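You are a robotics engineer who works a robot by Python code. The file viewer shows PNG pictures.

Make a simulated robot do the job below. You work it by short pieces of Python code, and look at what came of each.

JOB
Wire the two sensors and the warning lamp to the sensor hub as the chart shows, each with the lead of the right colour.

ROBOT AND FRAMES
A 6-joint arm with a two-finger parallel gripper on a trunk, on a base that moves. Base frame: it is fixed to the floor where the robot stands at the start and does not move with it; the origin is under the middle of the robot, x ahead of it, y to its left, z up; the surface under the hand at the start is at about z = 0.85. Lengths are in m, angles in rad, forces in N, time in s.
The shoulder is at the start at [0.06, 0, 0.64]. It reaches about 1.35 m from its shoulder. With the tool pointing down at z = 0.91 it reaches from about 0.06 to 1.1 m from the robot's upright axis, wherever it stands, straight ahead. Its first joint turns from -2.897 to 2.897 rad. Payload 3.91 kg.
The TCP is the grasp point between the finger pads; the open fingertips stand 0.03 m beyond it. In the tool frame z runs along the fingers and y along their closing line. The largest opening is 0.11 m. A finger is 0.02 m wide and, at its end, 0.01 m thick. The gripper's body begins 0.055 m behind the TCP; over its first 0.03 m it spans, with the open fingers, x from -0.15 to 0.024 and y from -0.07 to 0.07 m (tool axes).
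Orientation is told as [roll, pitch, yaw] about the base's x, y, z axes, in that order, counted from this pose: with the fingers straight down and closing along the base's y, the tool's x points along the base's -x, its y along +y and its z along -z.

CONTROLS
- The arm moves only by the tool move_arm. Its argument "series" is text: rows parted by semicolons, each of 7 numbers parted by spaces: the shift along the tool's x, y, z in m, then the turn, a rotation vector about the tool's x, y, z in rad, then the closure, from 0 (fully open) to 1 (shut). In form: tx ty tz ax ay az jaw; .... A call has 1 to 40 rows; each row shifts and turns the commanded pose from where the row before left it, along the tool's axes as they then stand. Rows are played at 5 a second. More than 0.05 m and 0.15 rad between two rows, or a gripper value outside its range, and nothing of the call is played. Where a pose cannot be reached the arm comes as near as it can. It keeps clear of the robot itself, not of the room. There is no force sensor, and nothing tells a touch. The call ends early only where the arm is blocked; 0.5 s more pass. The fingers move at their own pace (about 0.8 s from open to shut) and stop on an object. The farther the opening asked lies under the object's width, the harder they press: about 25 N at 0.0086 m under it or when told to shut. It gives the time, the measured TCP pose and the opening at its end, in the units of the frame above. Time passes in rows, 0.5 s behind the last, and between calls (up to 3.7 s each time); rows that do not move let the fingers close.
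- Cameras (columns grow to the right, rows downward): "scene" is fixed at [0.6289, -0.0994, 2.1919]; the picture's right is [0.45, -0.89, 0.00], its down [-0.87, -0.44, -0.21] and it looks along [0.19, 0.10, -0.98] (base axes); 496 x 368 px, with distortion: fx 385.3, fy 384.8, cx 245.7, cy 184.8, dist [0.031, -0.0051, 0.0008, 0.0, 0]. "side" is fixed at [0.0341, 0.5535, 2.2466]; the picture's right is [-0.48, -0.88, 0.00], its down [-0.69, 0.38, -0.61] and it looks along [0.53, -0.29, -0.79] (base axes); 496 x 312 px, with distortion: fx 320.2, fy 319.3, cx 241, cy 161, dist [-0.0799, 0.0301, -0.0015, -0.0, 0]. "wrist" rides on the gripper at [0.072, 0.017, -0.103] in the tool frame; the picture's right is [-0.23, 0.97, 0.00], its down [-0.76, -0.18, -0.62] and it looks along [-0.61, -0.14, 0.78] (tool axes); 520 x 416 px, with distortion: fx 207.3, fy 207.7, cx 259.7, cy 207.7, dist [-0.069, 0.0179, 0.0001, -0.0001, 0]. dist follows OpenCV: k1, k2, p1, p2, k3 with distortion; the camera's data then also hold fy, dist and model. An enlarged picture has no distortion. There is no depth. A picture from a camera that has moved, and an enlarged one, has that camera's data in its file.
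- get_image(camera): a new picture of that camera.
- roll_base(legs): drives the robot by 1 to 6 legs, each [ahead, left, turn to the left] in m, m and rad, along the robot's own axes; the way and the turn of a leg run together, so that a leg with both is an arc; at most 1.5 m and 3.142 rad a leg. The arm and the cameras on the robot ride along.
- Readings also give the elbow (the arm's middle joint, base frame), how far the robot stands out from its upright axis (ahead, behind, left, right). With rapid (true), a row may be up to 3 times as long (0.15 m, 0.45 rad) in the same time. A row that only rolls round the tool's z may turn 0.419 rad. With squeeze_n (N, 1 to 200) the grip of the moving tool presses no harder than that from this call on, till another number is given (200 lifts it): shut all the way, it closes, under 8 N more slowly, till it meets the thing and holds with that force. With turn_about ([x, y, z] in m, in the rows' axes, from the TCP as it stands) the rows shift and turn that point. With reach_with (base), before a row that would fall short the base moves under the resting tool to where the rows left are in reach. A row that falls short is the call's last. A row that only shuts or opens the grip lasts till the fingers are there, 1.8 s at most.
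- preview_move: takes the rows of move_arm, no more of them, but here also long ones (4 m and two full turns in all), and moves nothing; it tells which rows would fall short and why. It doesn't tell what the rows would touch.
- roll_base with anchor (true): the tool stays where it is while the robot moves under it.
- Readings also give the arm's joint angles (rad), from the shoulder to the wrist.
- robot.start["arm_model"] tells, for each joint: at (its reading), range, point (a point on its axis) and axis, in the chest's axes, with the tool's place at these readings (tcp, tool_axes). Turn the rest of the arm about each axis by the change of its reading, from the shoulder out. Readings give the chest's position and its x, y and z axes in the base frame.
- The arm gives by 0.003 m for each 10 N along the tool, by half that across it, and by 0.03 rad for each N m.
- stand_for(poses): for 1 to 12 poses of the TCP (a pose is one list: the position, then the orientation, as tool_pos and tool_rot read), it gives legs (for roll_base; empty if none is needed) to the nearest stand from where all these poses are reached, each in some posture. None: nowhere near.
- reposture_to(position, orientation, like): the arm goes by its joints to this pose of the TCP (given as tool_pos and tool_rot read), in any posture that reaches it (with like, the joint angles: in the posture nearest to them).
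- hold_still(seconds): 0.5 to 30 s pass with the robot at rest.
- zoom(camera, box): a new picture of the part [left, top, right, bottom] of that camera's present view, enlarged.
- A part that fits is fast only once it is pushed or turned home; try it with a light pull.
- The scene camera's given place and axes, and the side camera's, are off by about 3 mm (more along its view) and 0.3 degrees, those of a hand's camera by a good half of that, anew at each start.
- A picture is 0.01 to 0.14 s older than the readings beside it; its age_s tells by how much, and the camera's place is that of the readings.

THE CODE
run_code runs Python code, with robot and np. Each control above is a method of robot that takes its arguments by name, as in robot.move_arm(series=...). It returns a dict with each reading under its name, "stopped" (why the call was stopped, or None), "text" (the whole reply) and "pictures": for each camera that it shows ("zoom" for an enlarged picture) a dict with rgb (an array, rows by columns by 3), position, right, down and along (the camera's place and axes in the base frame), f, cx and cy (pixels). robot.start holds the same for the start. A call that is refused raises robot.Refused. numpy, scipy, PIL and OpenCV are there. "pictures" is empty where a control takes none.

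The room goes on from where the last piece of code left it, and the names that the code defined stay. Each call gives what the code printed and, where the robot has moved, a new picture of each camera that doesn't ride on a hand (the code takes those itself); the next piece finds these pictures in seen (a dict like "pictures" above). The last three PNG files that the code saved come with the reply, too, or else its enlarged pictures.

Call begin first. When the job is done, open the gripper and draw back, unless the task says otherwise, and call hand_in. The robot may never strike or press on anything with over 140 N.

Request:
begin()

```text
The code runs in /workdir/runs/start0.
clock: 0.0
tool_pos: [0.6589, -0.0335, 0.9991]
tool_rot: [0.0, -0.001, 0.0]
grip_width: 0.1099
joint angles: [0.058, 0.002, 0.0, 1.702, 0.0, 1.436, -0.056]
elbow: [0.1075, -0.0031, 1.2327]
robot x, y, heading: [-0.0035, -0.0007, -0.001]
stands out: [0.811, 0.305, 0.305, 0.305]
chest position: [0.0625, -0.0009, 0.6388]
chest axes: [[1.0, 0.0, -0.003], [0.0, 1.0, 0.0001], [0.003, -0.0001, 1.0]]
at 0 s; pictures: scene, side
```

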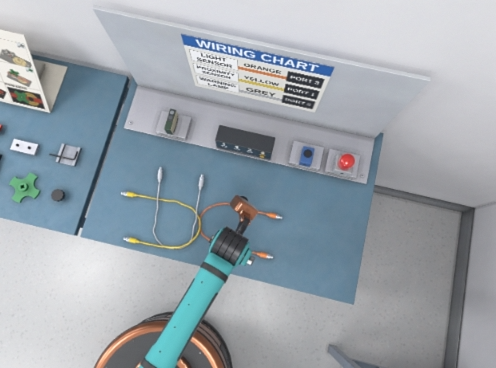

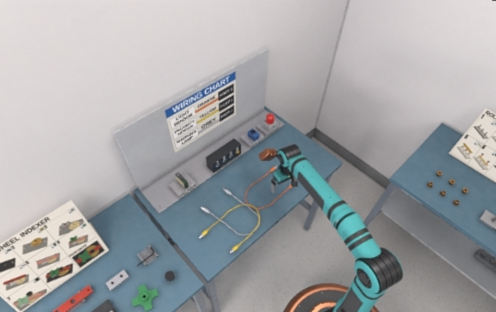

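```python
from PIL import Image
import cv2, pprint
def save(p,name,s=1):
    im=Image.fromarray(p['rgb'].astype(np.uint8))
    if s!=1: im=im.resize((int(im.width*s),int(im.height*s)),Image.LANCZOS)
    im.save(name)
print({k:v for k,v in robot.start.items() if k not in('pictures',)})
z=robot.zoom(camera='scene',box=[170,25,340,125]); save(z['pictures']['zoom'],'a.png')
print({k:(v if k!='rgb' else v.shape) for k,v in z['pictures']['zoom'].items()})
z=robot.zoom(camera='scene',box=[140,90,380,200]); save(z['pictures']['zoom'],'b.png')
z=robot.get_image(camera='wrist'); save(z['pictures']['wrist'],'c.png',2)
print({k:(v if k!='rgb' else v.shape) for k,v in z['pictures']['wrist'].items()})
```

```text
{'stopped': None, 'text': 'clock: 0.0\ntool_pos: [0.6589, -0.0335, 0.9991]\ntool_rot: [0.0, -0.001, 0.0]\ngrip_width: 0.1099\njoint angles: [0.058, 0.002, 0.0, 1.702, 0.0, 1.436, -0.056]\nelbow: [0.1075, -0.0031, 1.2327]\nrobot x, y, heading: [-0.0035, -0.0007, -0.001]\nstands out: [0.811, 0.305, 0.305, 0.305]\nchest position: [0.0625, -0.0009, 0.6388]\nchest axes: [[1.0, 0.0, -0.003], [0.0, 1.0, 0.0001], [0.003, -0.0001, 1.0]]', 'clock': 0.0, 'tool_pos': [0.6589, -0.0335, 0.9991], 'tool_rot': [0.0, -0.001, 0.0], 'grip_width': 0.1099, 'joint angles': [0.058, 0.002, 0.0, 1.702, 0.0, 1.436, -0.056], 'elbow': [0.1075, -0.0031, 1.2327], 'robot x, y, heading': [-0.0035, -0.0007, -0.001], 'stands out': [0.811, 0.305, 0.305, 0.305], 'chest position': [0.0625, -0.0009, 0.6388], 'chest axes': [[1.0, 0.0, -0.003], [0.0, 1.0, 0.0001], [0.003, -0.0001, 1.0]], 'arm_model': {'at': [0.05672, 0.00209, 0.0, 1.701, 0.0, 1.43623, -0.05655], 'range': [[-2.86234, 2.86234], [-1.46608, 2.05949], [0.0, 0.0], [0.03491, 2.56563], [-2.86234, 2.86234], [-2.00713, 2.00713], [-3.00197, 3.00197]], 'point':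 [[-0.0015, 0.0001, -0.1493], [-0.002, 0.0001, 0.0007], [-0.0021, 0.0001, 0.1785], [0.0436, -0.0025, 0.5935], [0.2229, -0.0127, 0.6168], [0.5913, -0.0337, 0.5689], [0.5917, -0.0337, 0.4989]], 'axis': [[0.003, -0.0001, -1.0], [0.0567, 0.9984, 0.0001], [0.0, 0.0, 0.0], [0.0567, 0.9984, 0.0001], [0.9901, -0.0563, -0.1289], [0.0567, 0.9984, 0.0001], [0.0053, -0.0002, -1.0]], 'slides': [False, False, False, False, False, False, False], 'tcp': [0.5924, -0.0337, 0.3639], 'tool_axes': [[-1.0, 0.0003, -0.0053], [0.0003, 1.0, -0.0002], [0.0053, -0.0002, -1.0]]}}
{'position': array([ 0.6289, -0.0994,  2.1919]), 'right': array([ 0.4534, -0.8913,  0.    ]), 'down': array([-0.8706, -0.4429, -0.2142]), 'along': array([ 0.1909,  0.0971, -0.9768]), 'f': 1126.4, 'cx': 220.8, 'cy': 504.7, 'age_s': 0.078, 'rgb': (369, 496, 3)}
{'position': array([ 0.5859, -0.0164,  1.1028]), 'right': array([ 2.285e-01,  9.736e-01, -6.000e-04]), 'down': array([ 0.7613, -0.1782,  0.6234]), 'along': array([ 0.6069, -0.1428, -0.7819]), 'f': 207.3, 'cx': 259.7, 'cy': 207.7, 'fy': 207.7, 'dist': array([-0.069 ,  0.0179,  0.0001, -0.0001,  0.    ]), 'model': 'radial', 'age_s': 0.042, 'rgb': (416, 520, 3)}
at 0 s; pictures: a.png, b.png, c.png
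```

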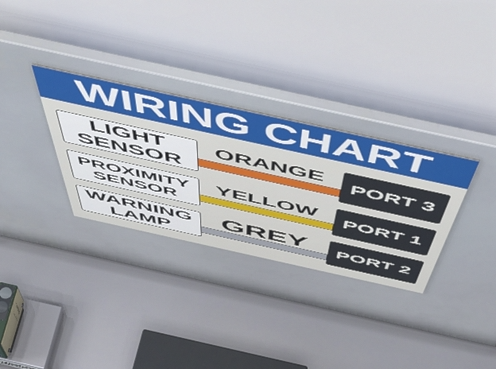

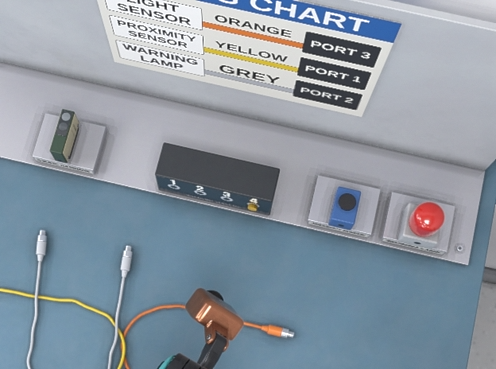

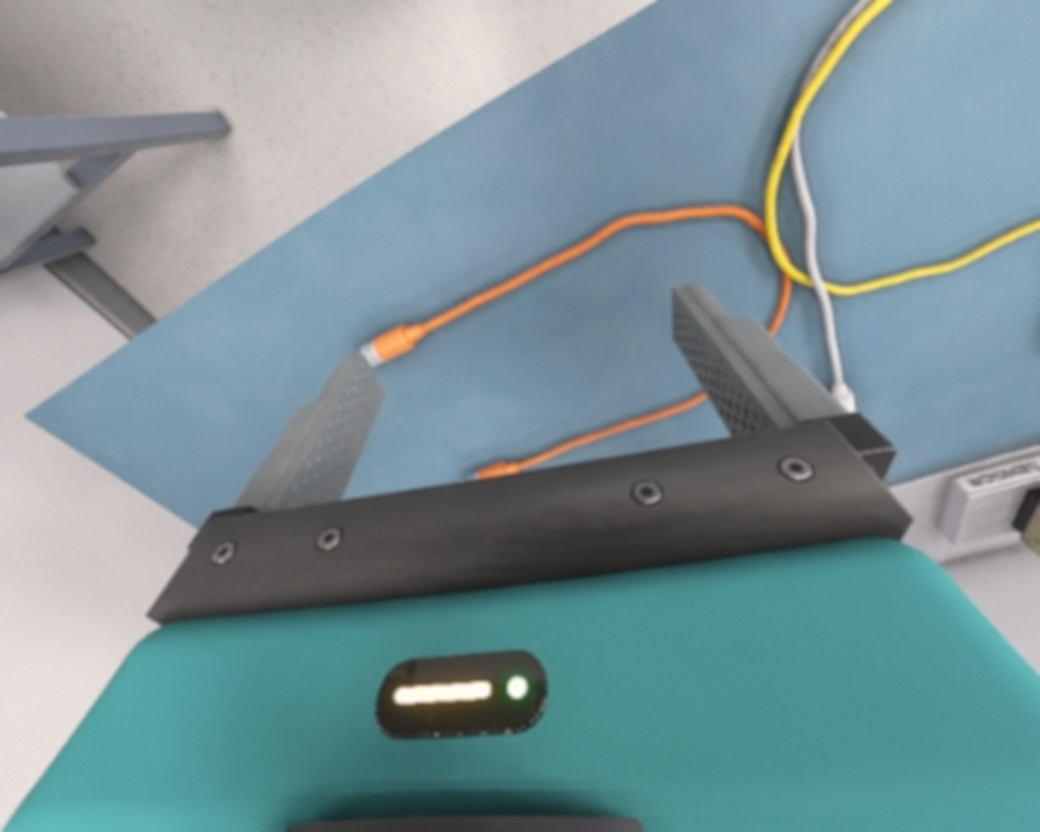

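```python
def zz(cam,box,name,s=2):
    z=robot.zoom(camera=cam,box=box); p=z['pictures']['zoom']; save(p,name,s); return p
p1=zz('side',[160,100,290,200],'a.png')
p2=zz('side',[230,130,330,210],'b.png')
p3=zz('scene',[110,150,290,280],'c.png')
```

```text
at 0 s; pictures: a.png, b.png, c.png
```

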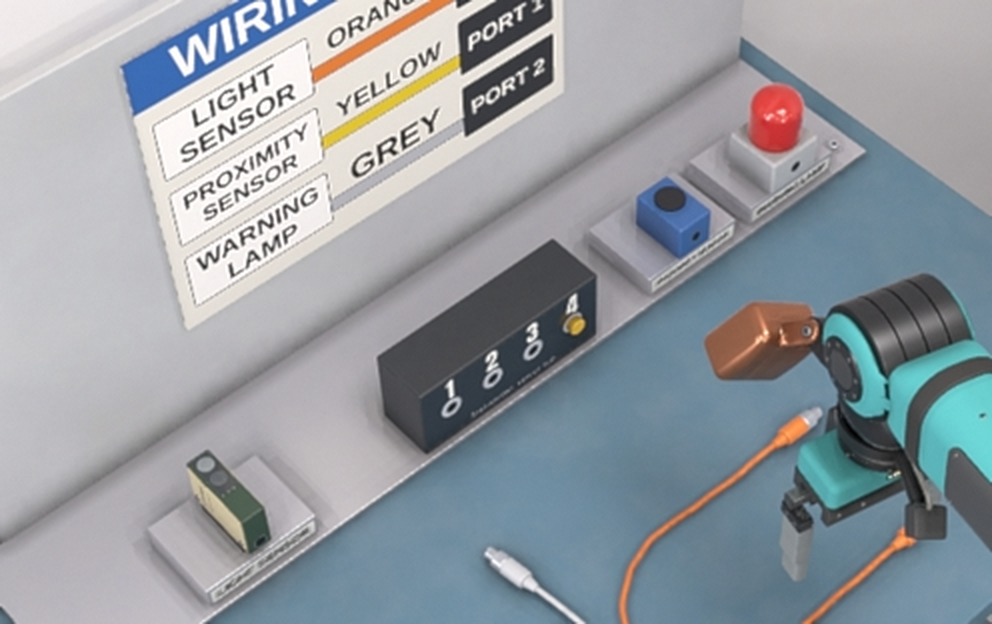

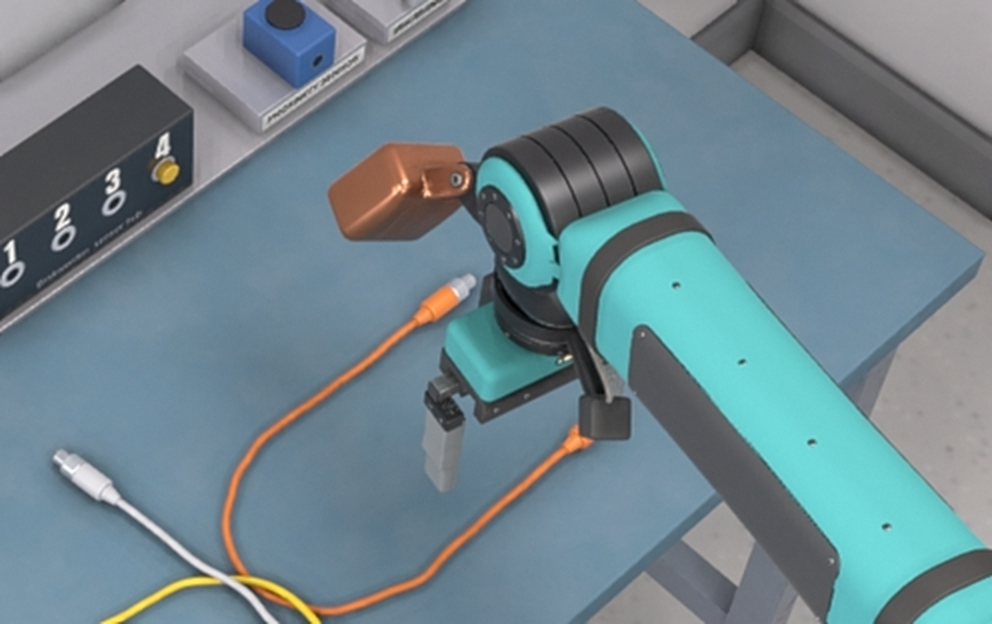

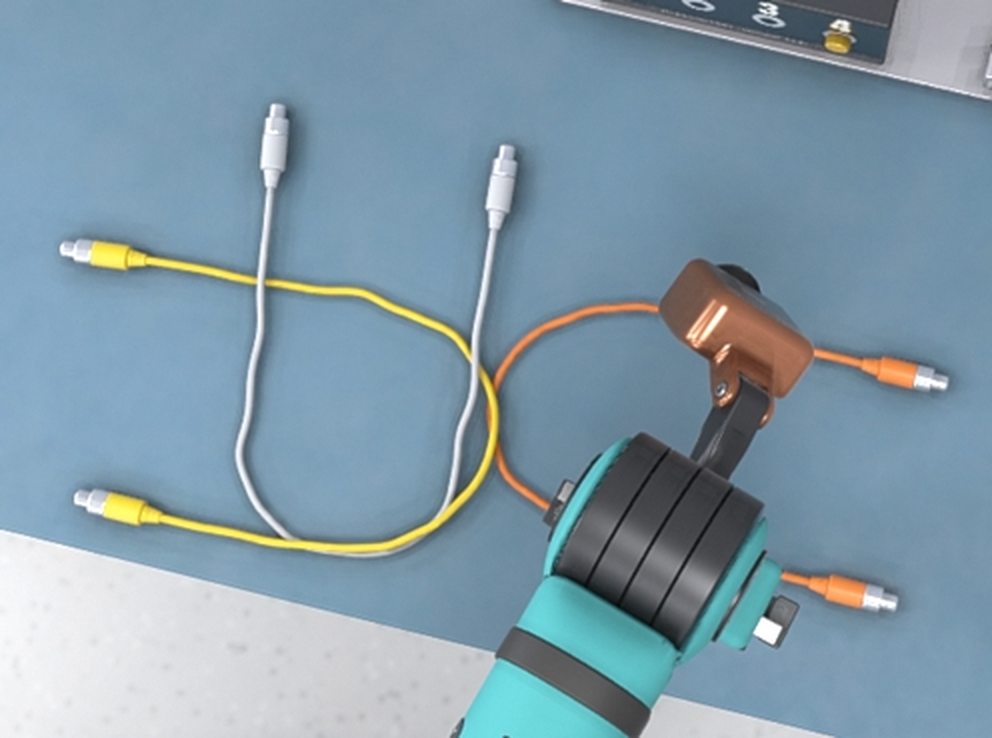

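```python
from scipy.spatial.transform import Rotation as Rot
def ray(p,u,v):
    fx=p['f']; fy=p.get('fy',fx)
    if 'dist' in p and p['dist'] is not None:
        K=np.array([[fx,0,p['cx']],[0,fy,p['cy']],[0,0,1.]])
        x,y=cv2.undistortPoints(np.array([[[u,v]]],float),K,np.array(p['dist'],float))[0,0]
    else: x,y=(u-p['cx'])/fx,(v-p['cy'])/fy
    d=np.array(p['along'])+x*np.array(p['right'])+y*np.array(p['down'])
    return np.array(p['position'],float),d/np.linalg.norm(d)
def proj(p,X):
    X=np.atleast_2d(X)-np.array(p['position'])
    c=np.stack([X@p['right'],X@p['down'],X@p['along']],1)
    x,y=c[:,0]/c[:,2],c[:,1]/c[:,2]
    if 'dist' in p and p['dist'] is not None:
        k1,k2,p1,p2,k3=p['dist']; r2=x*x+y*y; g=1+k1*r2+k2*r2**2+k3*r2**3
        x,y=x*g+2*p1*x*y+p2*(r2+2*x*x), y*g+p1*(r2+2*y*y)+2*p2*x*y
    return np.stack([p['f']*x+p['cx'],p.get('fy',p['f'])*y+p['cy']],1).squeeze()
def onz(p,u,v,z):
    o,d=ray(p,u,v); return o+d*(z-o[2])/d[2]
def tri(rs):
    A=np.zeros((3,3));b=np.zeros(3)
    for o,d in rs:
        M=np.eye(3)-np.outer(d,d);A+=M;b+=M@o
    X=np.linalg.solve(A,b)
    return X,[round(float(np.linalg.norm(np.cross(X-o,d))),4) for o,d in rs]
def s2(u,s=2): return (u+0.5)/s-0.5
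np.set_printoptions(precision=4,suppress=True)
hA=zz('scene',[205,112,287,172],'a.png')
hB=zz('side',[185,128,267,180],'b.png')
dA=zz('scene',[285,130,367,190],'c.png')
for p in(hA,hB,dA): print(p['f'],p['cx'],p['cy'],p['rgb'].shape)
```

```text
2330.5 246.0 443.4 (369, 496, 3)
1906.6 337.5 197.5 (312, 496, 3)
2339.6 -238.4 335.2 (369, 496, 3)
at 0 s; pictures: a.png, b.png, c.png
```

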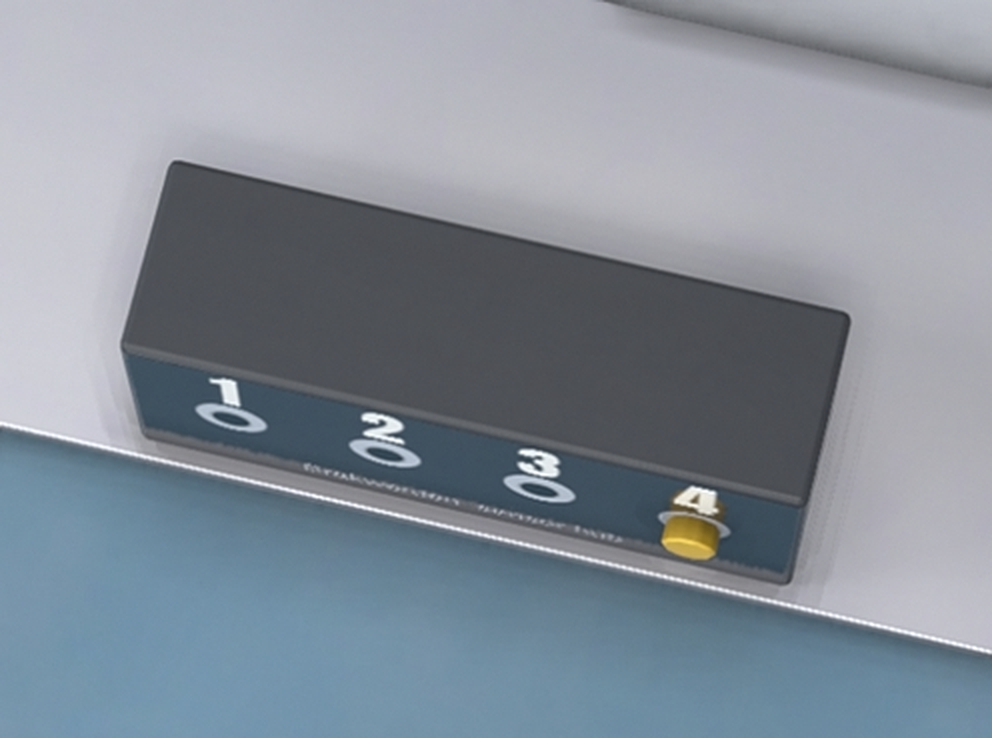

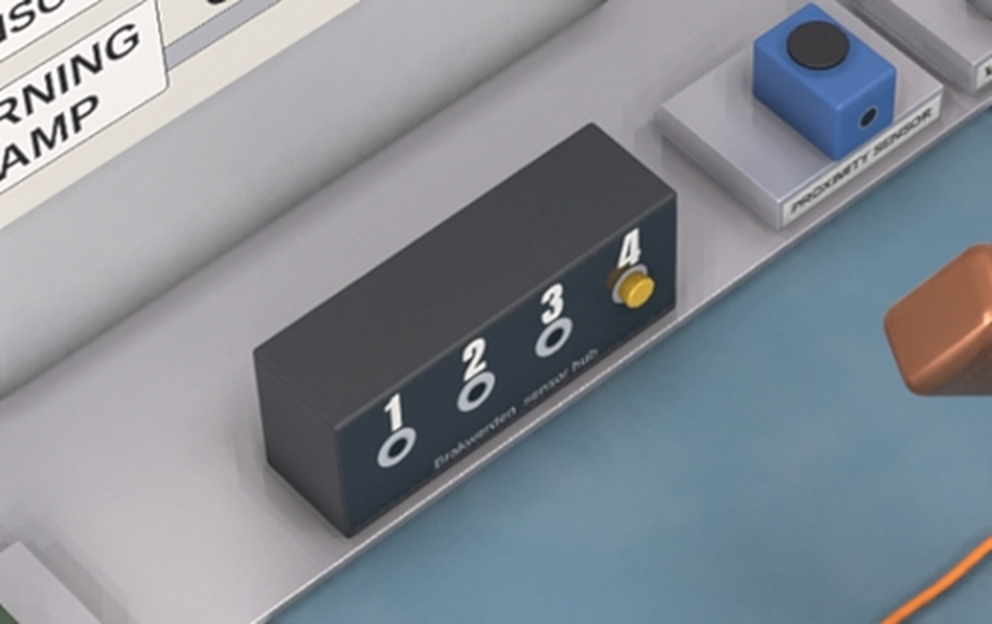

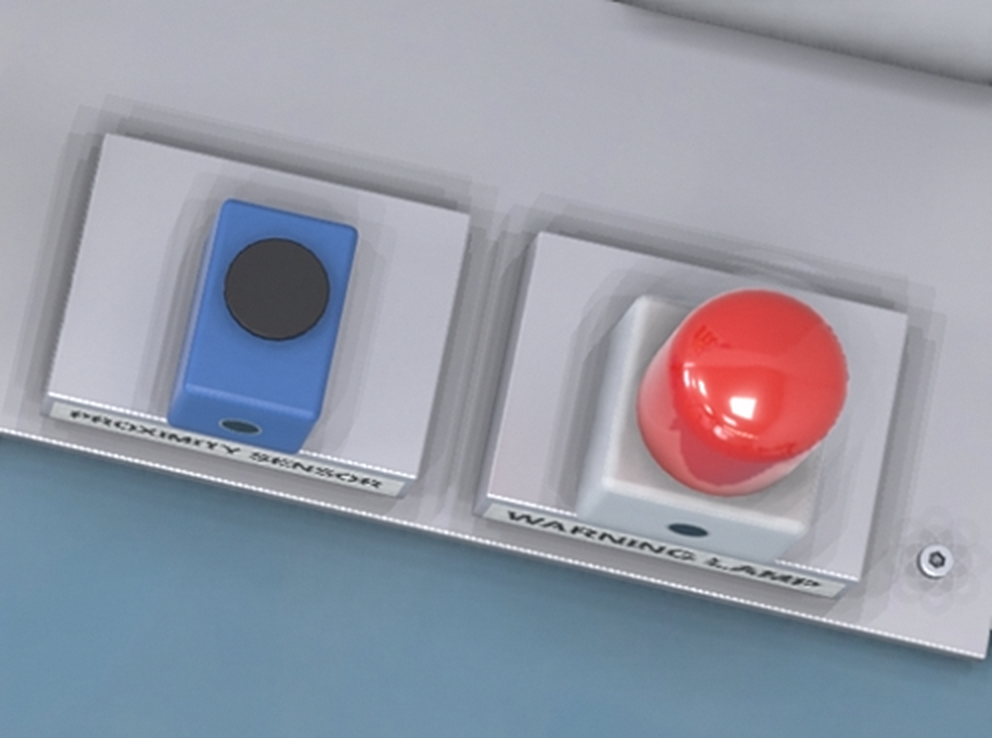

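```python
dB=zz('side',[222,105,304,157],'a.png')
lA=zz('scene',[130,92,212,152],'b.png')
lB=zz('side',[140,158,222,210],'c.png')
def T(pa,a,pb,b): return tri([ray(pa,s2(a[0]),s2(a[1])),ray(pb,s2(b[0]),s2(b[1]))])
for n,a,b in [('p1',(231,417),(396,447)),('p2',(385,453),(475,392)),('p3',(539,489),(553,338)),('TL front',(123,345),(337,424)),('TR front',(806,503),(676,193)),('TL back',(173,161),(254,351)),('TR back',(851,315),(592,123)),('BL',(142,436),(348,537))]:
    print(n,T(hA,a,hB,b))
print('prox',T(dA,(239,426),hB,(869,117)))
```

```text
p1 (array([0.9809, 0.1677, 0.8816]), [0.0057, 0.0057])
p2 (array([0.9919, 0.1224, 0.8808]), [0.0058, 0.0058])
p3 (array([1.0026, 0.077 , 0.8807]), [0.0058, 0.0058])
TL front (array([0.9746, 0.1966, 0.9243]), [0.0056, 0.0056])
TR front (array([1.0222, 0.0021, 0.9201]), [0.0057, 0.0057])
TL back (array([1.0313, 0.2105, 0.9211]), [0.0054, 0.0054])
TR back (array([1.0789, 0.0154, 0.9192]), [0.0056, 0.0056])
BL (array([0.9744, 0.1974, 0.8404]), [0.0059, 0.0059])
prox (array([ 1.0481, -0.1174,  0.8822]), [0.0056, 0.0056])
at 0 s; pictures: a.png, b.png, c.png
```

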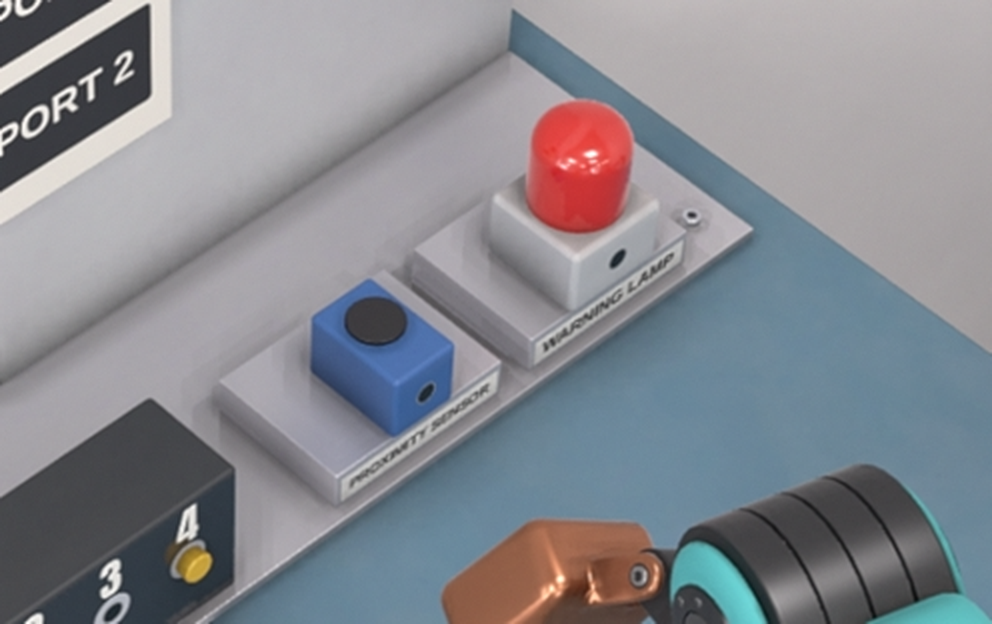

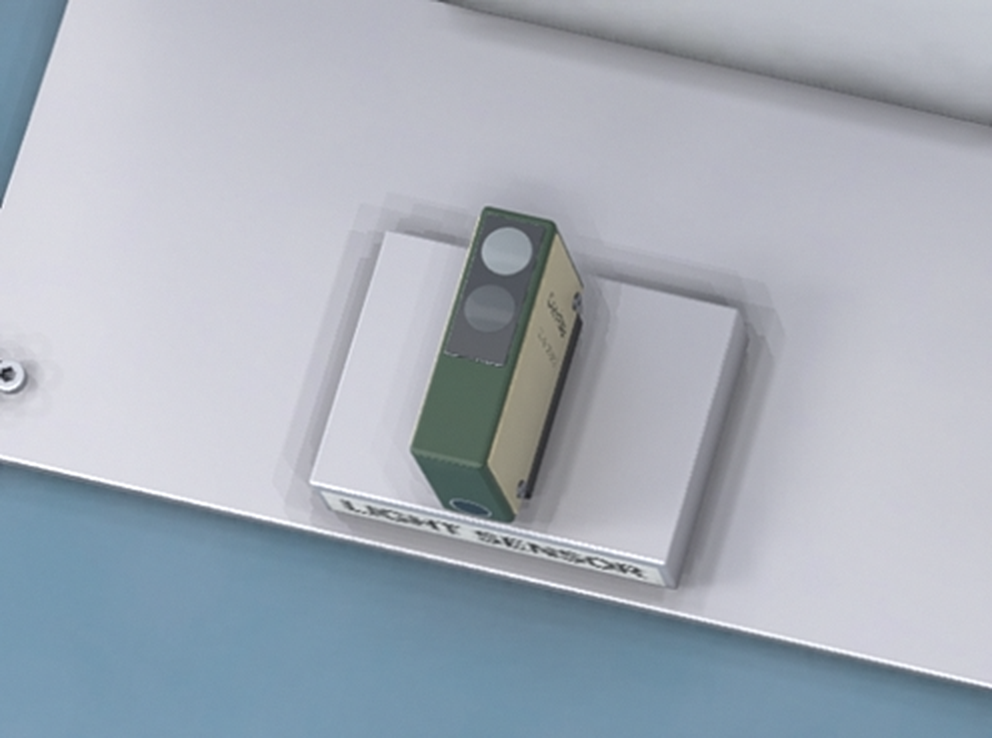

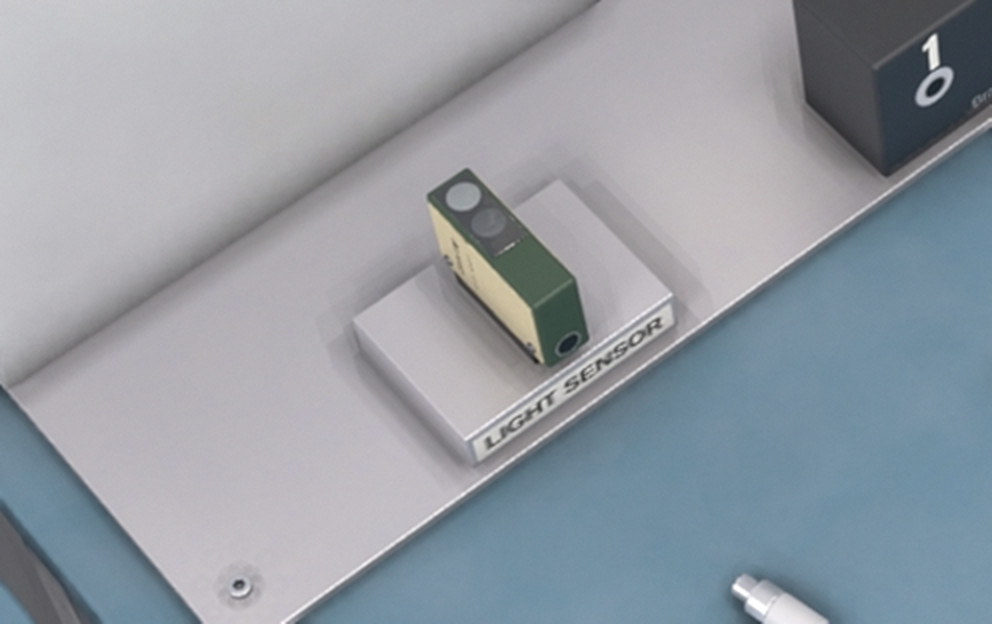

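```python
print('lamp',T(dA,(687,529),dB,(618,258)))
print('light',T(lA,(470,507),lB,(567,344)))
print('screwL',T(lA,(8,375),lB,(239,585)),'screwR',T(dA,(935,560),dB,(691,215)))
print('plate FR',T(dA,(983,657),dB,(752,230)))
print('plate BR/ panel', onz(dB,s2(511),s2(53),0.84), onz(lB,s2(12),s2(388),0.84))
print('lamp top',T(dA,(760,370),dB,(581,135)))
for n,a in [('g1 tip',(277,103)),('g1 back',(271,185)),('g2 tip',(507,146)),('g2 back',(495,228)),('y1 tip',(60,249)),('y1 back',(146,259)),('y2 tip',(75,497)),('y2 back',(162,518)),('o1 tip',(947,384)),('o1 back',(862,364)),('o2 tip',(897,603)),('o2 back',(810,582))]:
    print(n,onz(p3,s2(a[0]),s2(a[1]),0.85))
S=robot.start['pictures']['scene']
for uv in [(81,236),(354,303),(383,135),(93,9),(432,78)]: print(uv,onz(S,*uv,0.84))
```

```text
lamp (array([ 1.079 , -0.2456,  0.8818]), [0.0058, 0.0058])
light (array([0.9331, 0.3658, 0.8824]), [0.0059, 0.0059])
screwL (array([0.9157, 0.528 , 0.8409]), [0.0061, 0.0061]) screwR (array([ 1.1185, -0.3197,  0.8397]), [0.0064, 0.0064])
plate FR (array([ 1.0998, -0.3453,  0.833 ]), [0.0062, 0.0062])
plate BR/ panel [ 1.2704 -0.2974  0.84  ] [1.0628 0.5846 0.84  ]
lamp top (array([ 1.1092, -0.2381,  0.9433]), [0.006, 0.006])
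g1 tip [0.8115 0.3376 0.85  ]
g1 back [0.762  0.3139 0.85  ]
g2 tip [0.854  0.1903 0.85  ]
g2 back [0.8027 0.1714 0.85  ]
y1 tip [0.664  0.4137 0.85  ]
y1 back [0.6834 0.3612 0.85  ]
y2 tip [0.5322 0.3239 0.85  ]
y2 back [0.5456 0.2687 0.85  ]
o1 tip [ 0.8437 -0.1317  0.85  ]
o1 back [ 0.8308 -0.0781  0.85  ]
o2 tip [ 0.7069 -0.1635  0.85  ]
o2 back [ 0.694  -0.1097  0.85  ]
(81, 236) [0.4719 0.4618 0.84  ]
(354, 303) [ 0.6961 -0.472   0.84  ]
(383, 135) [ 1.2899 -0.3302  0.84  ]
(93, 9) [1.2544 0.8954 0.84  ]
(432, 78) [ 1.5835 -0.4061  0.84  ]
at 0 s; pictures: none, as the robot has not moved
```

```python
R0=np.diag([-1.,1,-1])
def RPY(r,p,y): return Rot.from_euler('xyz',[r,p,y]).as_matrix()@R0
def toRPY(R): return Rot.from_matrix(R@R0).as_euler('xyz')
class St: pass
st=St(); st.last=robot.start; st.jaw=0.0
def meas(r=None):
    r=r or st.last
    return np.array(r['tool_pos']),RPY(*r['tool_rot'])
st.p,st.R=meas()
def rows_to(p0,Ra,p1,Rb,jaw,step=0.03,astep=0.12,n=None):
    rv=Rot.from_matrix(Ra.T@Rb).as_rotvec()
    n=n or int(max(1,np.ceil(np.linalg.norm(p1-p0)/step-1e-9),np.ceil(np.linalg.norm(rv)/astep-1e-9)))
    rows=[];R=Ra.copy()
    for i in range(n):
        d=R.T@((p1-p0)/n); rows.append([*d,*(rv/n),jaw]); R=R@Rot.from_rotvec(rv/n).as_matrix()
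    return rows
def fmt(rows): return '; '.join(' '.join('%.6f'%v for v in r) for r in rows)
def report(r):
    p,R=meas(r)
    print('t',r['clock'],'pos',p,'rot',r['tool_rot'],'w',r['grip_width'],'err mm',np.round((p-st.p)*1e3,1),'aerr',np.round(Rot.from_matrix(R@st.R.T).as_rotvec(),4),'stopped',r['stopped'])
def play(rows,quiet=False,**kw):
    for i in range(0,len(rows),40):
        r=robot.move_arm(series=fmt(rows[i:i+40]),**kw); st.last=r
        if r['stopped']:
            print('STOPPED',r['text']); st.p,st.R=meas(r); raise RuntimeError('stopped')
    return r
def go(p=None,R=None,jaw=None,step=0.03,astep=0.12,n=None,quiet=False,**kw):
    p=st.p if p is None else np.array(p,float); R=st.R if R is None else R
    if jaw is not None: st.jaw=jaw
    rows=rows_to(st.p,st.R,p,R,st.jaw,step,astep,n)
    r=play(rows,**kw); st.p,st.R=p.copy(),R.copy()
    if not quiet: report(r)
    return r
def path(wps,step=0.03,astep=0.12,quiet=False):
    rows=[];p0,Ra=st.p,st.R
    for p,R in wps:
        p=np.array(p,float); rows+=rows_to(p0,Ra,p,R,st.jaw,step,astep); p0,Ra=p,R
    r=play(rows); st.p,st.R=p0.copy(),Ra.copy()
    if not quiet: report(r)
    return r
def wpic(name=None,s=2):
    z=robot.get_image(camera='wrist'); p=z['pictures']['wrist']
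    if name: save(p,name,s)
    return p
go(st.p+[0,0,0.08])
r=robot.roll_base(legs=[[0.12,0,0]]); st.last=r; print(r['text'])
st.p,st.R=meas()
```

```text
t 1.8 pos [ 0.6566 -0.0344  1.0804] rot [0.0, 0.001, 0.0] w 0.1099 err mm [-2.3 -0.9  1.3] aerr [0.    0.002 0.   ] stopped None
clock: 3.3
tool_pos: [0.7775, -0.0331, 1.0807]
tool_rot: [0.0, 0.001, 0.0]
grip_width: 0.1099
joint angles: [0.056, 0.003, 0.0, 1.552, 0.0, 1.585, -0.056]
elbow: [0.2296, -0.002, 1.2331]
robot x, y, heading: [0.1186, -0.0011, -0.001]
stands out: [0.81, 0.305, 0.305, 0.305]
chest position: [0.1822, -0.0002, 0.6388]
chest axes: [[1.0, 0.0, -0.0032], [0.0, 1.0, 0.0001], [0.0032, -0.0001, 1.0]]
at 3 s; pictures: scene, side
```

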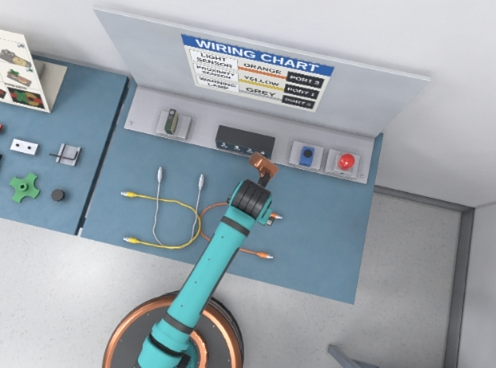

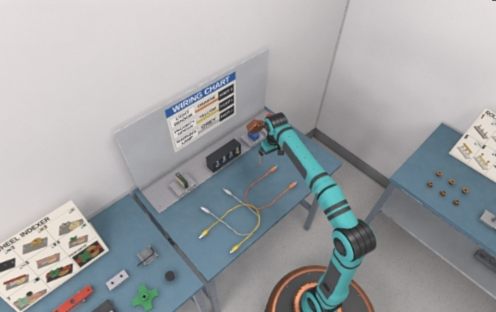

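```python
YAW=0.234
def W(a,b,z): return np.array([a*np.cos(YAW)-b*np.sin(YAW),a*np.sin(YAW)+b*np.cos(YAW),z])
def AB(p): return np.array([p[0]*np.cos(YAW)+p[1]*np.sin(YAW),-p[0]*np.sin(YAW)+p[1]*np.cos(YAW),p[2]])
go(W(0.90,-0.12,0.95),RPY(0,-0.45,YAW))
w=wpic('a.png')
for k in range(3):
    r=robot.hold_still(seconds=0.5); report(r)
z=robot.zoom(camera='wrist',box=[160,100,360,260]); save(z['pictures']['zoom'],'b.png',2)
print({k:(v if k!='rgb' else v.shape) for k,v in z['pictures']['zoom'].items()})
```

```text
t 5.5 pos [0.9035 0.0925 0.9478] rot [-0.002, -0.45, 0.233] w 0.1099 err mm [ 0.2  0.5 -2.2] aerr [-0.0018 -0.0004 -0.0019] stopped None
t 6.0 pos [0.9045 0.0919 0.9488] rot [0.0, -0.45, 0.233] w 0.1099 err mm [ 1.2 -0.1 -1.2] aerr [-0.     0.    -0.001] stopped None
t 6.5 pos [0.9045 0.0919 0.9488] rot [0.0, -0.447, 0.234] w 0.1099 err mm [ 1.2 -0.1 -1.2] aerr [-0.0007  0.0029  0.    ] stopped None
t 7.0 pos [0.9045 0.0919 0.9488] rot [0.0, -0.447, 0.234] w 0.1099 err mm [ 1.2 -0.1 -1.2] aerr [-0.0007  0.0029  0.    ] stopped None
{'position': array([0.7933, 0.0835, 1.0111]), 'right': array([-0.0266,  0.9947,  0.099 ]), 'down': array([ 0.4444, -0.077 ,  0.8926]), 'along': array([ 0.8955,  0.0678, -0.44  ]), 'f': 521.7, 'cx': 259.0, 'cy': 281.2, 'age_s': 0.028, 'rgb': (417, 520, 3)}
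at 7 s; pictures: scene, side, a.png, b.png
```

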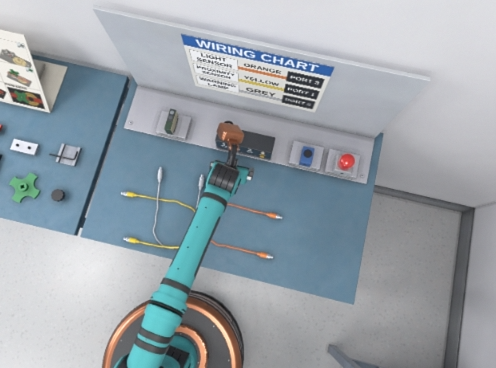

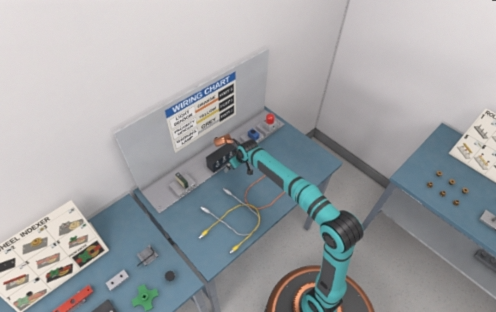

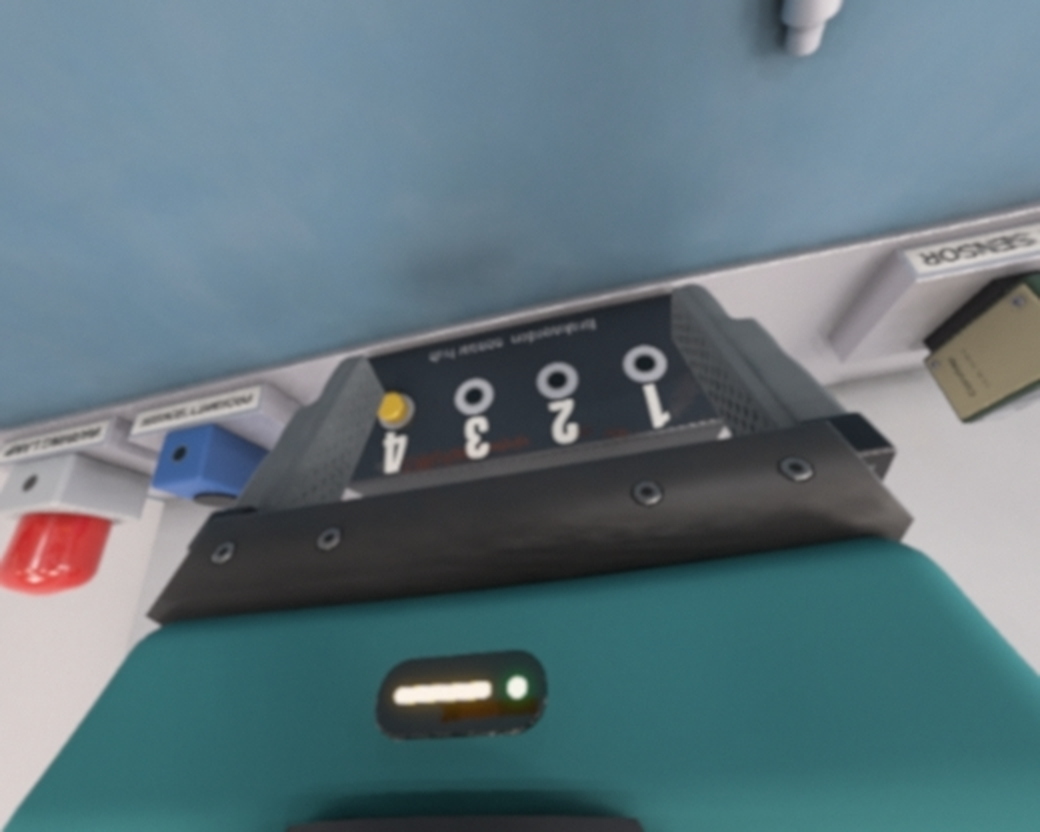

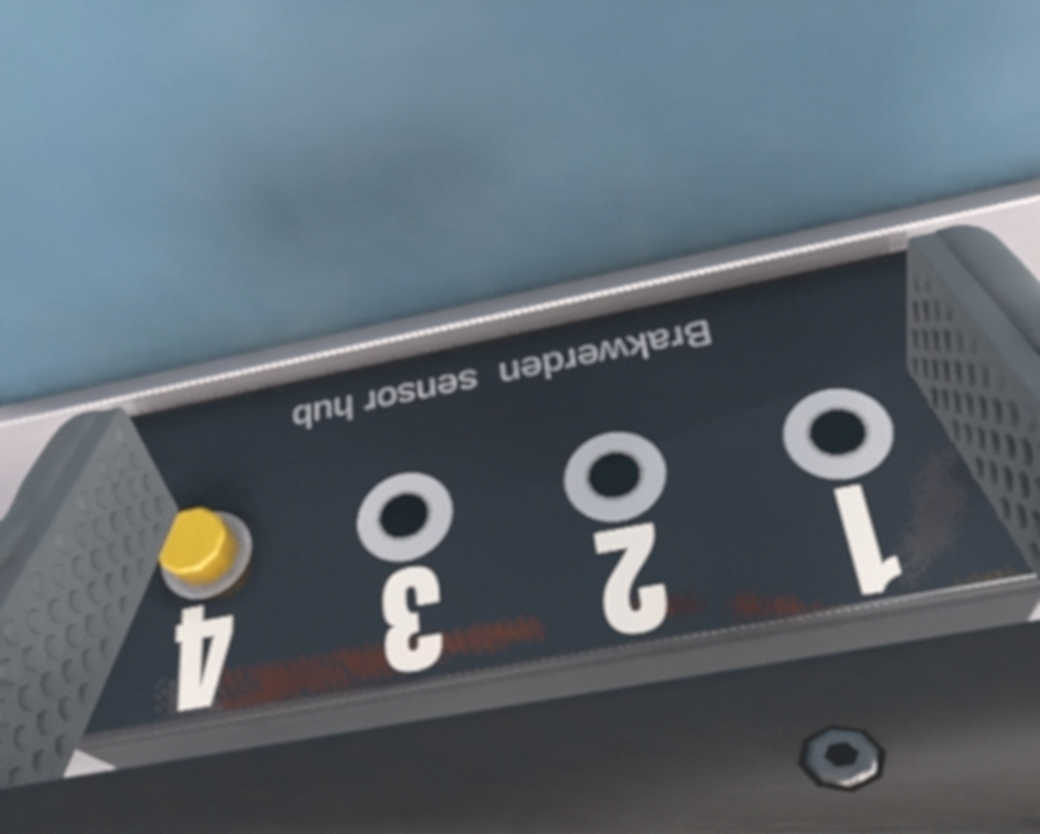

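```python
from scipy.optimize import least_squares
from scipy import ndimage as ndi
pz=z['pictures']['zoom']; pm,Rm=meas(z if 'tool_pos' in z else st.last)
print(z.keys())
Cn=Rm.T@np.stack([pz['right'],pz['down'],pz['along']],1); tn=Rm.T@(pz['position']-pm)
U,_,Vt=np.linalg.svd(Cn); Cn=U@Vt; print(Cn,tn)
HE={'C':Cn.copy(),'t':tn.copy()}
def campose(p,R,he=None):
    he=he or HE
    return p+R@he['t'],R@he['C']
def fix(pic,p=None,R=None):
    p=st.p if p is None else p; R=st.R if R is None else R
    o,C=campose(p,R); q=dict(pic); q.update(position=o,right=C[:,0],down=C[:,1],along=C[:,2],tp=p.copy(),tR=R.copy()); return q
WK=dict(f=207.3,fy=207.7,cx=259.7,cy=207.7,dist=np.array([-0.069,0.0179,0.0001,-0.0001,0]))
def wzoom(X,half=44):
    u,v=proj(fix(WK),X); hv=half*0.8
    u=np.clip(u,half,519-half); v=np.clip(v,hv,415-hv)
    z=robot.zoom(camera='wrist',box=[int(u-half),int(v-hv),int(u+half),int(v+hv)])
    q=fix(z['pictures']['zoom']); q['mp'],q['mR']=meas(z) if 'tool_pos' in z else meas(); return q
def rect(p,c,e1,e2,h1,h2,res=1e-4):
    g1=np.arange(-h1,h1+res/2,res); g2=np.arange(-h2,h2+res/2,res)
    A,B=np.meshgrid(g1,g2); X=c+A[...,None]*e1+B[...,None]*e2
    uv=proj(p,X.reshape(-1,3)).reshape(A.shape+(2,)).astype(np.float32)
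    return cv2.remap(p['rgb'].astype(np.uint8),uv[...,0],uv[...,1],cv2.INTER_CUBIC)
def nrm(): return W(1,0,0)
def findhole(p,c,r0=0.0053,half=0.02):
    e1=-W(0,1,0); e2=np.array([0,0,-1.]); res=1e-4
    im=rect(p,c,e1,e2,half,half,res); g=ndi.gaussian_filter(np.log(im.astype(float).mean(2)+20),2)
    n=g.shape[0]; th=np.linspace(0,2*np.pi,48,endpoint=False); cs,sn=np.cos(th),np.sin(th)
    best=None
    xs=np.arange(70,n-70,2); XX,YY=np.meshgrid(xs,xs)
    for r in (r0/res-5,r0/res,r0/res+5):
        o=g[np.round(YY[...,None]+(r+4)*sn).astype(int),np.round(XX[...,None]+(r+4)*cs).astype(int)]
        i=g[np.round(YY[...,None]+(r-5)*sn).astype(int),np.round(XX[...,None]+(r-5)*cs).astype(int)]
        sc=np.percentile(o-i,25,axis=2); k=np.unravel_index(sc.argmax(),sc.shape)
        if best is None or sc[k]>best[0]: best=(sc[k],XX[k],YY[k],r)
    _,x,y,r=best
    for it in range(2):
        rr=np.arange(r-10,r+10,0.25); P=[]
        for a,b in zip(cs,sn):
            v=ndi.map_coordinates(g,[y+rr*b,x+rr*a],order=1); d=ndi.gaussian_filter1d(v,4,order=1); k=d.argmax(); P.append((x+rr[k]*a,y+rr[k]*b))
        P=np.array(P); s=least_squares(lambda q:np.hypot(P[:,0]-q[0],P[:,1]-q[1])-q[2],[x,y,r],loss='soft_l1',f_scale=0.7); x,y,r=s.x
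    X=c+(x*res-half)*e1+(y*res-half)*e2
    im=im.copy(); cv2.circle(im,(int(round(x)),int(round(y))),int(round(r)),(255,0,0),1)
    return X,r*res,float(np.sqrt(np.mean(s.fun**2))*res),best[0],im
def mosaic(ims,name,nc=5,sz=200):
    ims=[cv2.resize(i,(sz,int(sz*i.shape[0]/i.shape[1])),interpolation=cv2.INTER_AREA) for i in ims]
    while len(ims)%nc: ims.append(np.zeros_like(ims[0]))
    Image.fromarray(np.vstack([np.hstack(ims[i:i+nc]) for i in range(0,len(ims),nc)])).save(name)
SOCK={'p1':np.array([0.9809,0.1677,0.8816]),'p2':np.array([0.9919,0.1224,0.8808]),'p3':np.array([1.0026,0.077,0.8807]),'prox':np.array([1.0481,-0.1174,0.8822]),'lamp':np.array([1.079,-0.2456,0.8818]),'light':np.array([0.9331,0.3658,0.8824])}
q=fix(pz)
for k,uv in [('p1',(838,433)),('p2',(615,475)),('p3',(404,515))]:
    o,d=ray(q,s2(uv[0]),s2(uv[1])); t=(0.993-o@nrm())/(d@nrm()); print(k,AB(o+t*d),AB(SOCK[k]))
```

```text
dict_keys(['stopped', 'text', '2.52 times; it has an f, cx and cy of its own', 'pictures'])
[[-0.2266 -0.7615 -0.6072]
 [ 0.974  -0.1787 -0.1393]
 [-0.0025 -0.623   0.7822]] [ 0.0709  0.0165 -0.1046]
p1 [ 0.993  -0.0627  0.896 ] [ 0.9931 -0.0643  0.8816]
p2 [ 0.993  -0.1114  0.8958] [ 0.9932 -0.1109  0.8808]
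p3 [ 0.993  -0.1604  0.8956] [ 0.9931 -0.1576  0.8807]
at 7 s; pictures: none, as the robot has not moved
```

```python
C0=np.array([[-0.2285,0.9736,0.0],[-0.7613,-0.1782,-0.6234],[-0.6069,-0.1428,0.7819]]).T
U,_,Vt=np.linalg.svd(C0); C0=U@Vt; t0=np.array([0.072,0.017,-0.103])
HE={'C':C0.copy(),'t':t0.copy()}
for k,b in [('p1',-0.0627),('p2',-0.1114),('p3',-0.1604)]: SOCK[k]=W(0.993,b,0.894)
for k in('prox','lamp','light'): SOCK[k][2]=0.894
OBS=[]; VID=[0]
def visible(X):
    Xt=st.R.T@(X-st.p); c=HE['t']
    u,v=proj(fix(WK),X)
    if not(25<u<495 and 20<v<400): return False
    # gripper body edge
    s=(-0.055-c[2])/(Xt[2]-c[2]); P=c+s*(Xt-c)
    if Xt[2]<c[2]+0.02: return False
    if P[0]<0.027 and abs(P[1])<0.08: return False
    for s in np.linspace(0,1,80):
        P=c+s*(Xt-c)
        if abs(P[0])<0.016 and 0.048<abs(P[1])<0.078 and -0.06<P[2]<0.036: return False
    return True
def observe(keys=None):
    ims=[]; VID[0]+=1
    for k in keys or SOCK:
        if not visible(SOCK[k]): continue
        q=wzoom(SOCK[k])
        X,r,res,sc,im=findhole(q,SOCK[k])
        o,C=campose(st.p,st.R); d=C.T@(X-o)
        OBS.append(dict(k=k,v=VID[0],xy=d[:2]/d[2],p=st.p.copy(),R=st.R.copy(),mp=q['mp'],mR=q['mR'],r=r,res=res,sc=sc,pic=q))
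        print('  ',VID[0],k,AB(X),'r %.2f res %.2f sc %.2f'%(r*1e3,res*1e3,sc)); ims.append(im)
    return ims
ims=observe(['p1','p2','p3'])
for (a,b,zv,r,p,y) in [(0.93,-0.11,0.94,0,-0.25,0),(0.92,-0.06,0.94,0,-0.4,-0.35),(0.92,-0.17,0.94,0,-0.4,0.45),(0.92,-0.12,0.91,0,-0.7,0.1)]:
    go(W(a,b,zv),RPY(r,p,YAW+y)); robot.hold_still(seconds=0.5); ims+=observe(['p1','p2','p3'])
mosaic(ims,'a.png')
```

```text
1 p1 [ 0.993  -0.0629  0.8936] r 5.71 res 0.06 sc 0.97
   1 p2 [ 0.993  -0.1119  0.8936] r 5.71 res 0.06 sc 0.90
   1 p3 [ 0.993  -0.1609  0.8936] r 5.69 res 0.06 sc 0.96
t 8.6 pos [0.9317 0.1095 0.9385] rot [-0.002, -0.248, 0.232] w 0.1099 err mm [ 1.5  0.9 -1.5] aerr [-0.0023  0.0015 -0.0025] stopped None
   2 p1 [ 0.993  -0.0629  0.8889] r 5.88 res 0.07 sc 0.82
   2 p2 [ 0.993  -0.1133  0.8889] r 5.89 res 0.07 sc 0.82
   2 p3 [ 0.993  -0.1636  0.8889] r 5.87 res 0.07 sc 0.87
t 10.4 pos [0.9088 0.155  0.9408] rot [0.001, -0.403, -0.115] w 0.1099 err mm [-0.   0.   0.8] aerr [ 0.0006 -0.0031  0.0014] stopped None
   3 p1 [ 0.993  -0.0705  0.8908] r 5.83 res 0.06 sc 0.91
   3 p2 [ 0.993  -0.1205  0.8906] r 5.82 res 0.06 sc 0.89
   3 p3 [ 0.993  -0.1707  0.8905] r 5.79 res 0.06 sc 0.87
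t 12.8 pos [0.9358 0.0463 0.9398] rot [-0.003, -0.404, 0.683] w 0.1099 err mm [ 1.5 -1.7 -0.2] aerr [ 0.0004 -0.0048 -0.0022] stopped None
   4 p1 [ 0.993  -0.0543  0.891 ] r 5.72 res 0.06 sc 0.95
   4 p2 [ 0.993  -0.1037  0.891 ] r 5.76 res 0.06 sc 0.96
   4 p3 [ 0.993  -0.1533  0.891 ] r 5.79 res 0.05 sc 0.90
t 14.5 pos [0.9243 0.0955 0.9107] rot [0.002, -0.702, 0.332] w 0.1099 err mm [ 1.5 -1.1  0.7] aerr [ 0.0021 -0.0014 -0.0007] stopped None
   5 p1 [ 0.993  -0.0613  0.8968] r 5.77 res 0.05 sc 0.74
   5 p2 [ 0.993  -0.1103  0.8967] r 5.77 res 0.05 sc 0.83
   5 p3 [ 0.993  -0.1594  0.8966] r 5.77 res 0.06 sc 0.86
at 15 s; pictures: scene, side, a.png
```

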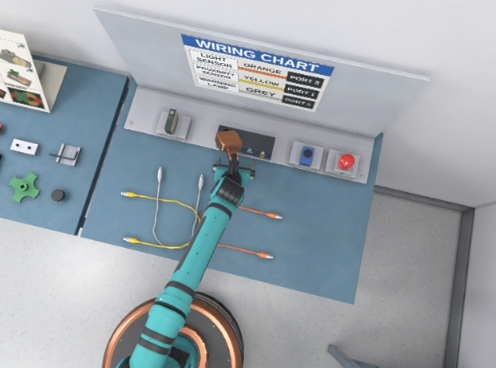

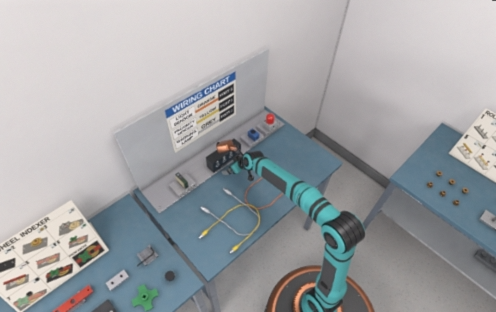

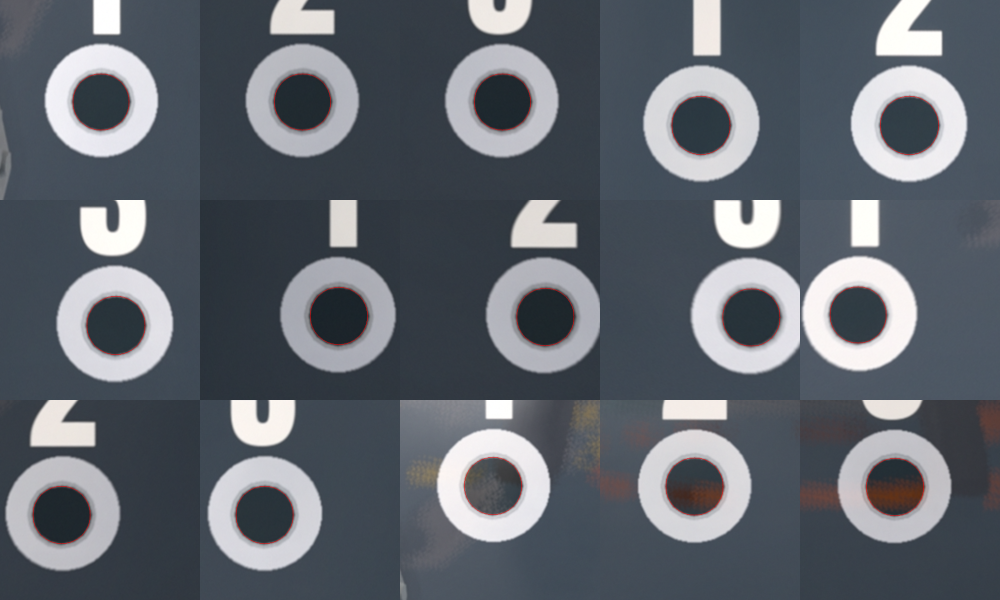

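```python
def solve(use='cmd',sp=0.0004,sr=0.001,verbose=True,fitHE=True):
    keys=sorted({o['k'] for o in OBS}); views=sorted({o['v'] for o in OBS})
    x0=np.concatenate([np.zeros(6)]+[SOCK[k] for k in keys]+[np.zeros(6*len(views))])
    nk=len(keys)
    def unpack(x):
        he={'C':Rot.from_rotvec(x[3:6]).as_matrix()@C0,'t':t0+x[:3]}
        return he,{k:x[6+3*i:9+3*i] for i,k in enumerate(keys)},{v:x[6+3*nk+6*i:12+3*nk+6*i] for i,v in enumerate(views)}
    def f(x):
        he,P,V=unpack(x); r=[]
        for o in OBS:
            p,R=(o['p'],o['R']) if use=='cmd' else (o['mp'],o['mR'])
            p=p+V[o['v']][:3]; R=Rot.from_rotvec(V[o['v']][3:]).as_matrix()@R
            c,C=campose(p,R,he); d=C.T@(P[o['k']]-c); r+=list((d[:2]/d[2]-o['xy'])/0.0005)
        r+=list(x[:3]/0.002)+list(x[3:6]/0.003)
        for v in views: r+=list(V[v][:3]/sp)+list(V[v][3:]/sr)
        return np.array(r)
    s=least_squares(f,x0,x_scale=1e-3); he,P,V=unpack(s.x)
    if verbose:
        print(use,'cost',round(s.cost,1),'n',len(OBS),'HE',s.x[:6]*1e3,'rms px',np.sqrt(np.mean(s.fun[:2*len(OBS)]**2)))
        cov=np.sqrt(np.diag(np.linalg.inv(s.jac.T@s.jac)))
        print('  sd HE',cov[:6]*1e3)
        for i,k in enumerate(keys): print('  ',k,AB(P[k]),cov[6+3*i:9+3*i]*1e3)
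        if verbose>1:
            for v in views: print('   v',v,np.round(V[v]*1e3,2))
    return he,P,V
he,P,V=solve('cmd',verbose=2)
_=solve('meas',0.001,0.002,verbose=2)
```

```text
cmd cost 7.7 n 15 HE [-1.1354  0.0849 -0.9604 -1.5193 -0.8037 -1.2274] rms px 0.2501541039249351
  sd HE [1.4666 1.1668 1.4859 2.6507 2.3457 2.791 ]
   p1 [ 0.9799 -0.0649  0.902 ] [0.7553 1.0229 1.2487]
   p2 [ 0.9799 -0.1107  0.902 ] [0.7005 1.0064 1.2379]
   p3 [ 0.9798 -0.1564  0.902 ] [0.6766 1.0527 1.246 ]
   v 1 [-0.43  0.04 -0.85 -0.01  0.56  0.03]
   v 2 [ 0.11  0.34 -0.22  0.2   0.07 -0.02]
   v 3 [ 0.12  0.12  0.04 -0.08 -0.07  0.2 ]
   v 4 [ 0.15 -0.06  0.45  0.46 -0.09 -0.13]
   v 5 [ 0.05 -0.43  0.57 -0.38 -0.31 -0.06]
meas cost 4.5 n 15 HE [-0.4569  1.1875 -0.6511 -1.3957 -0.3475 -1.0733] rms px 0.1677411773878527
  sd HE [1.791  1.5765 1.8196 2.822  2.6142 2.8645]
   p1 [ 0.9816 -0.0641  0.9003] [1.336  1.611  1.9417]
   p2 [ 0.9816 -0.1102  0.9002] [1.3199 1.5654 1.9284]
   p3 [ 0.9817 -0.1563  0.9001] [1.3474 1.6001 1.9344]
   v 1 [ 0.27 -0.58  0.91  0.62 -0.18 -0.61]
   v 2 [ 0.13 -0.43  0.87  0.02 -0.18 -0.26]
   v 3 [ 0.65  0.11 -1.23  0.5   0.32  0.54]
   v 4 [-0.39  0.7   0.36  0.65  0.1   0.06]
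   v 5 [-0.67  0.2  -0.9  -1.5  -0.11  0.44]
at 15 s; pictures: none, as the robot has not moved
```

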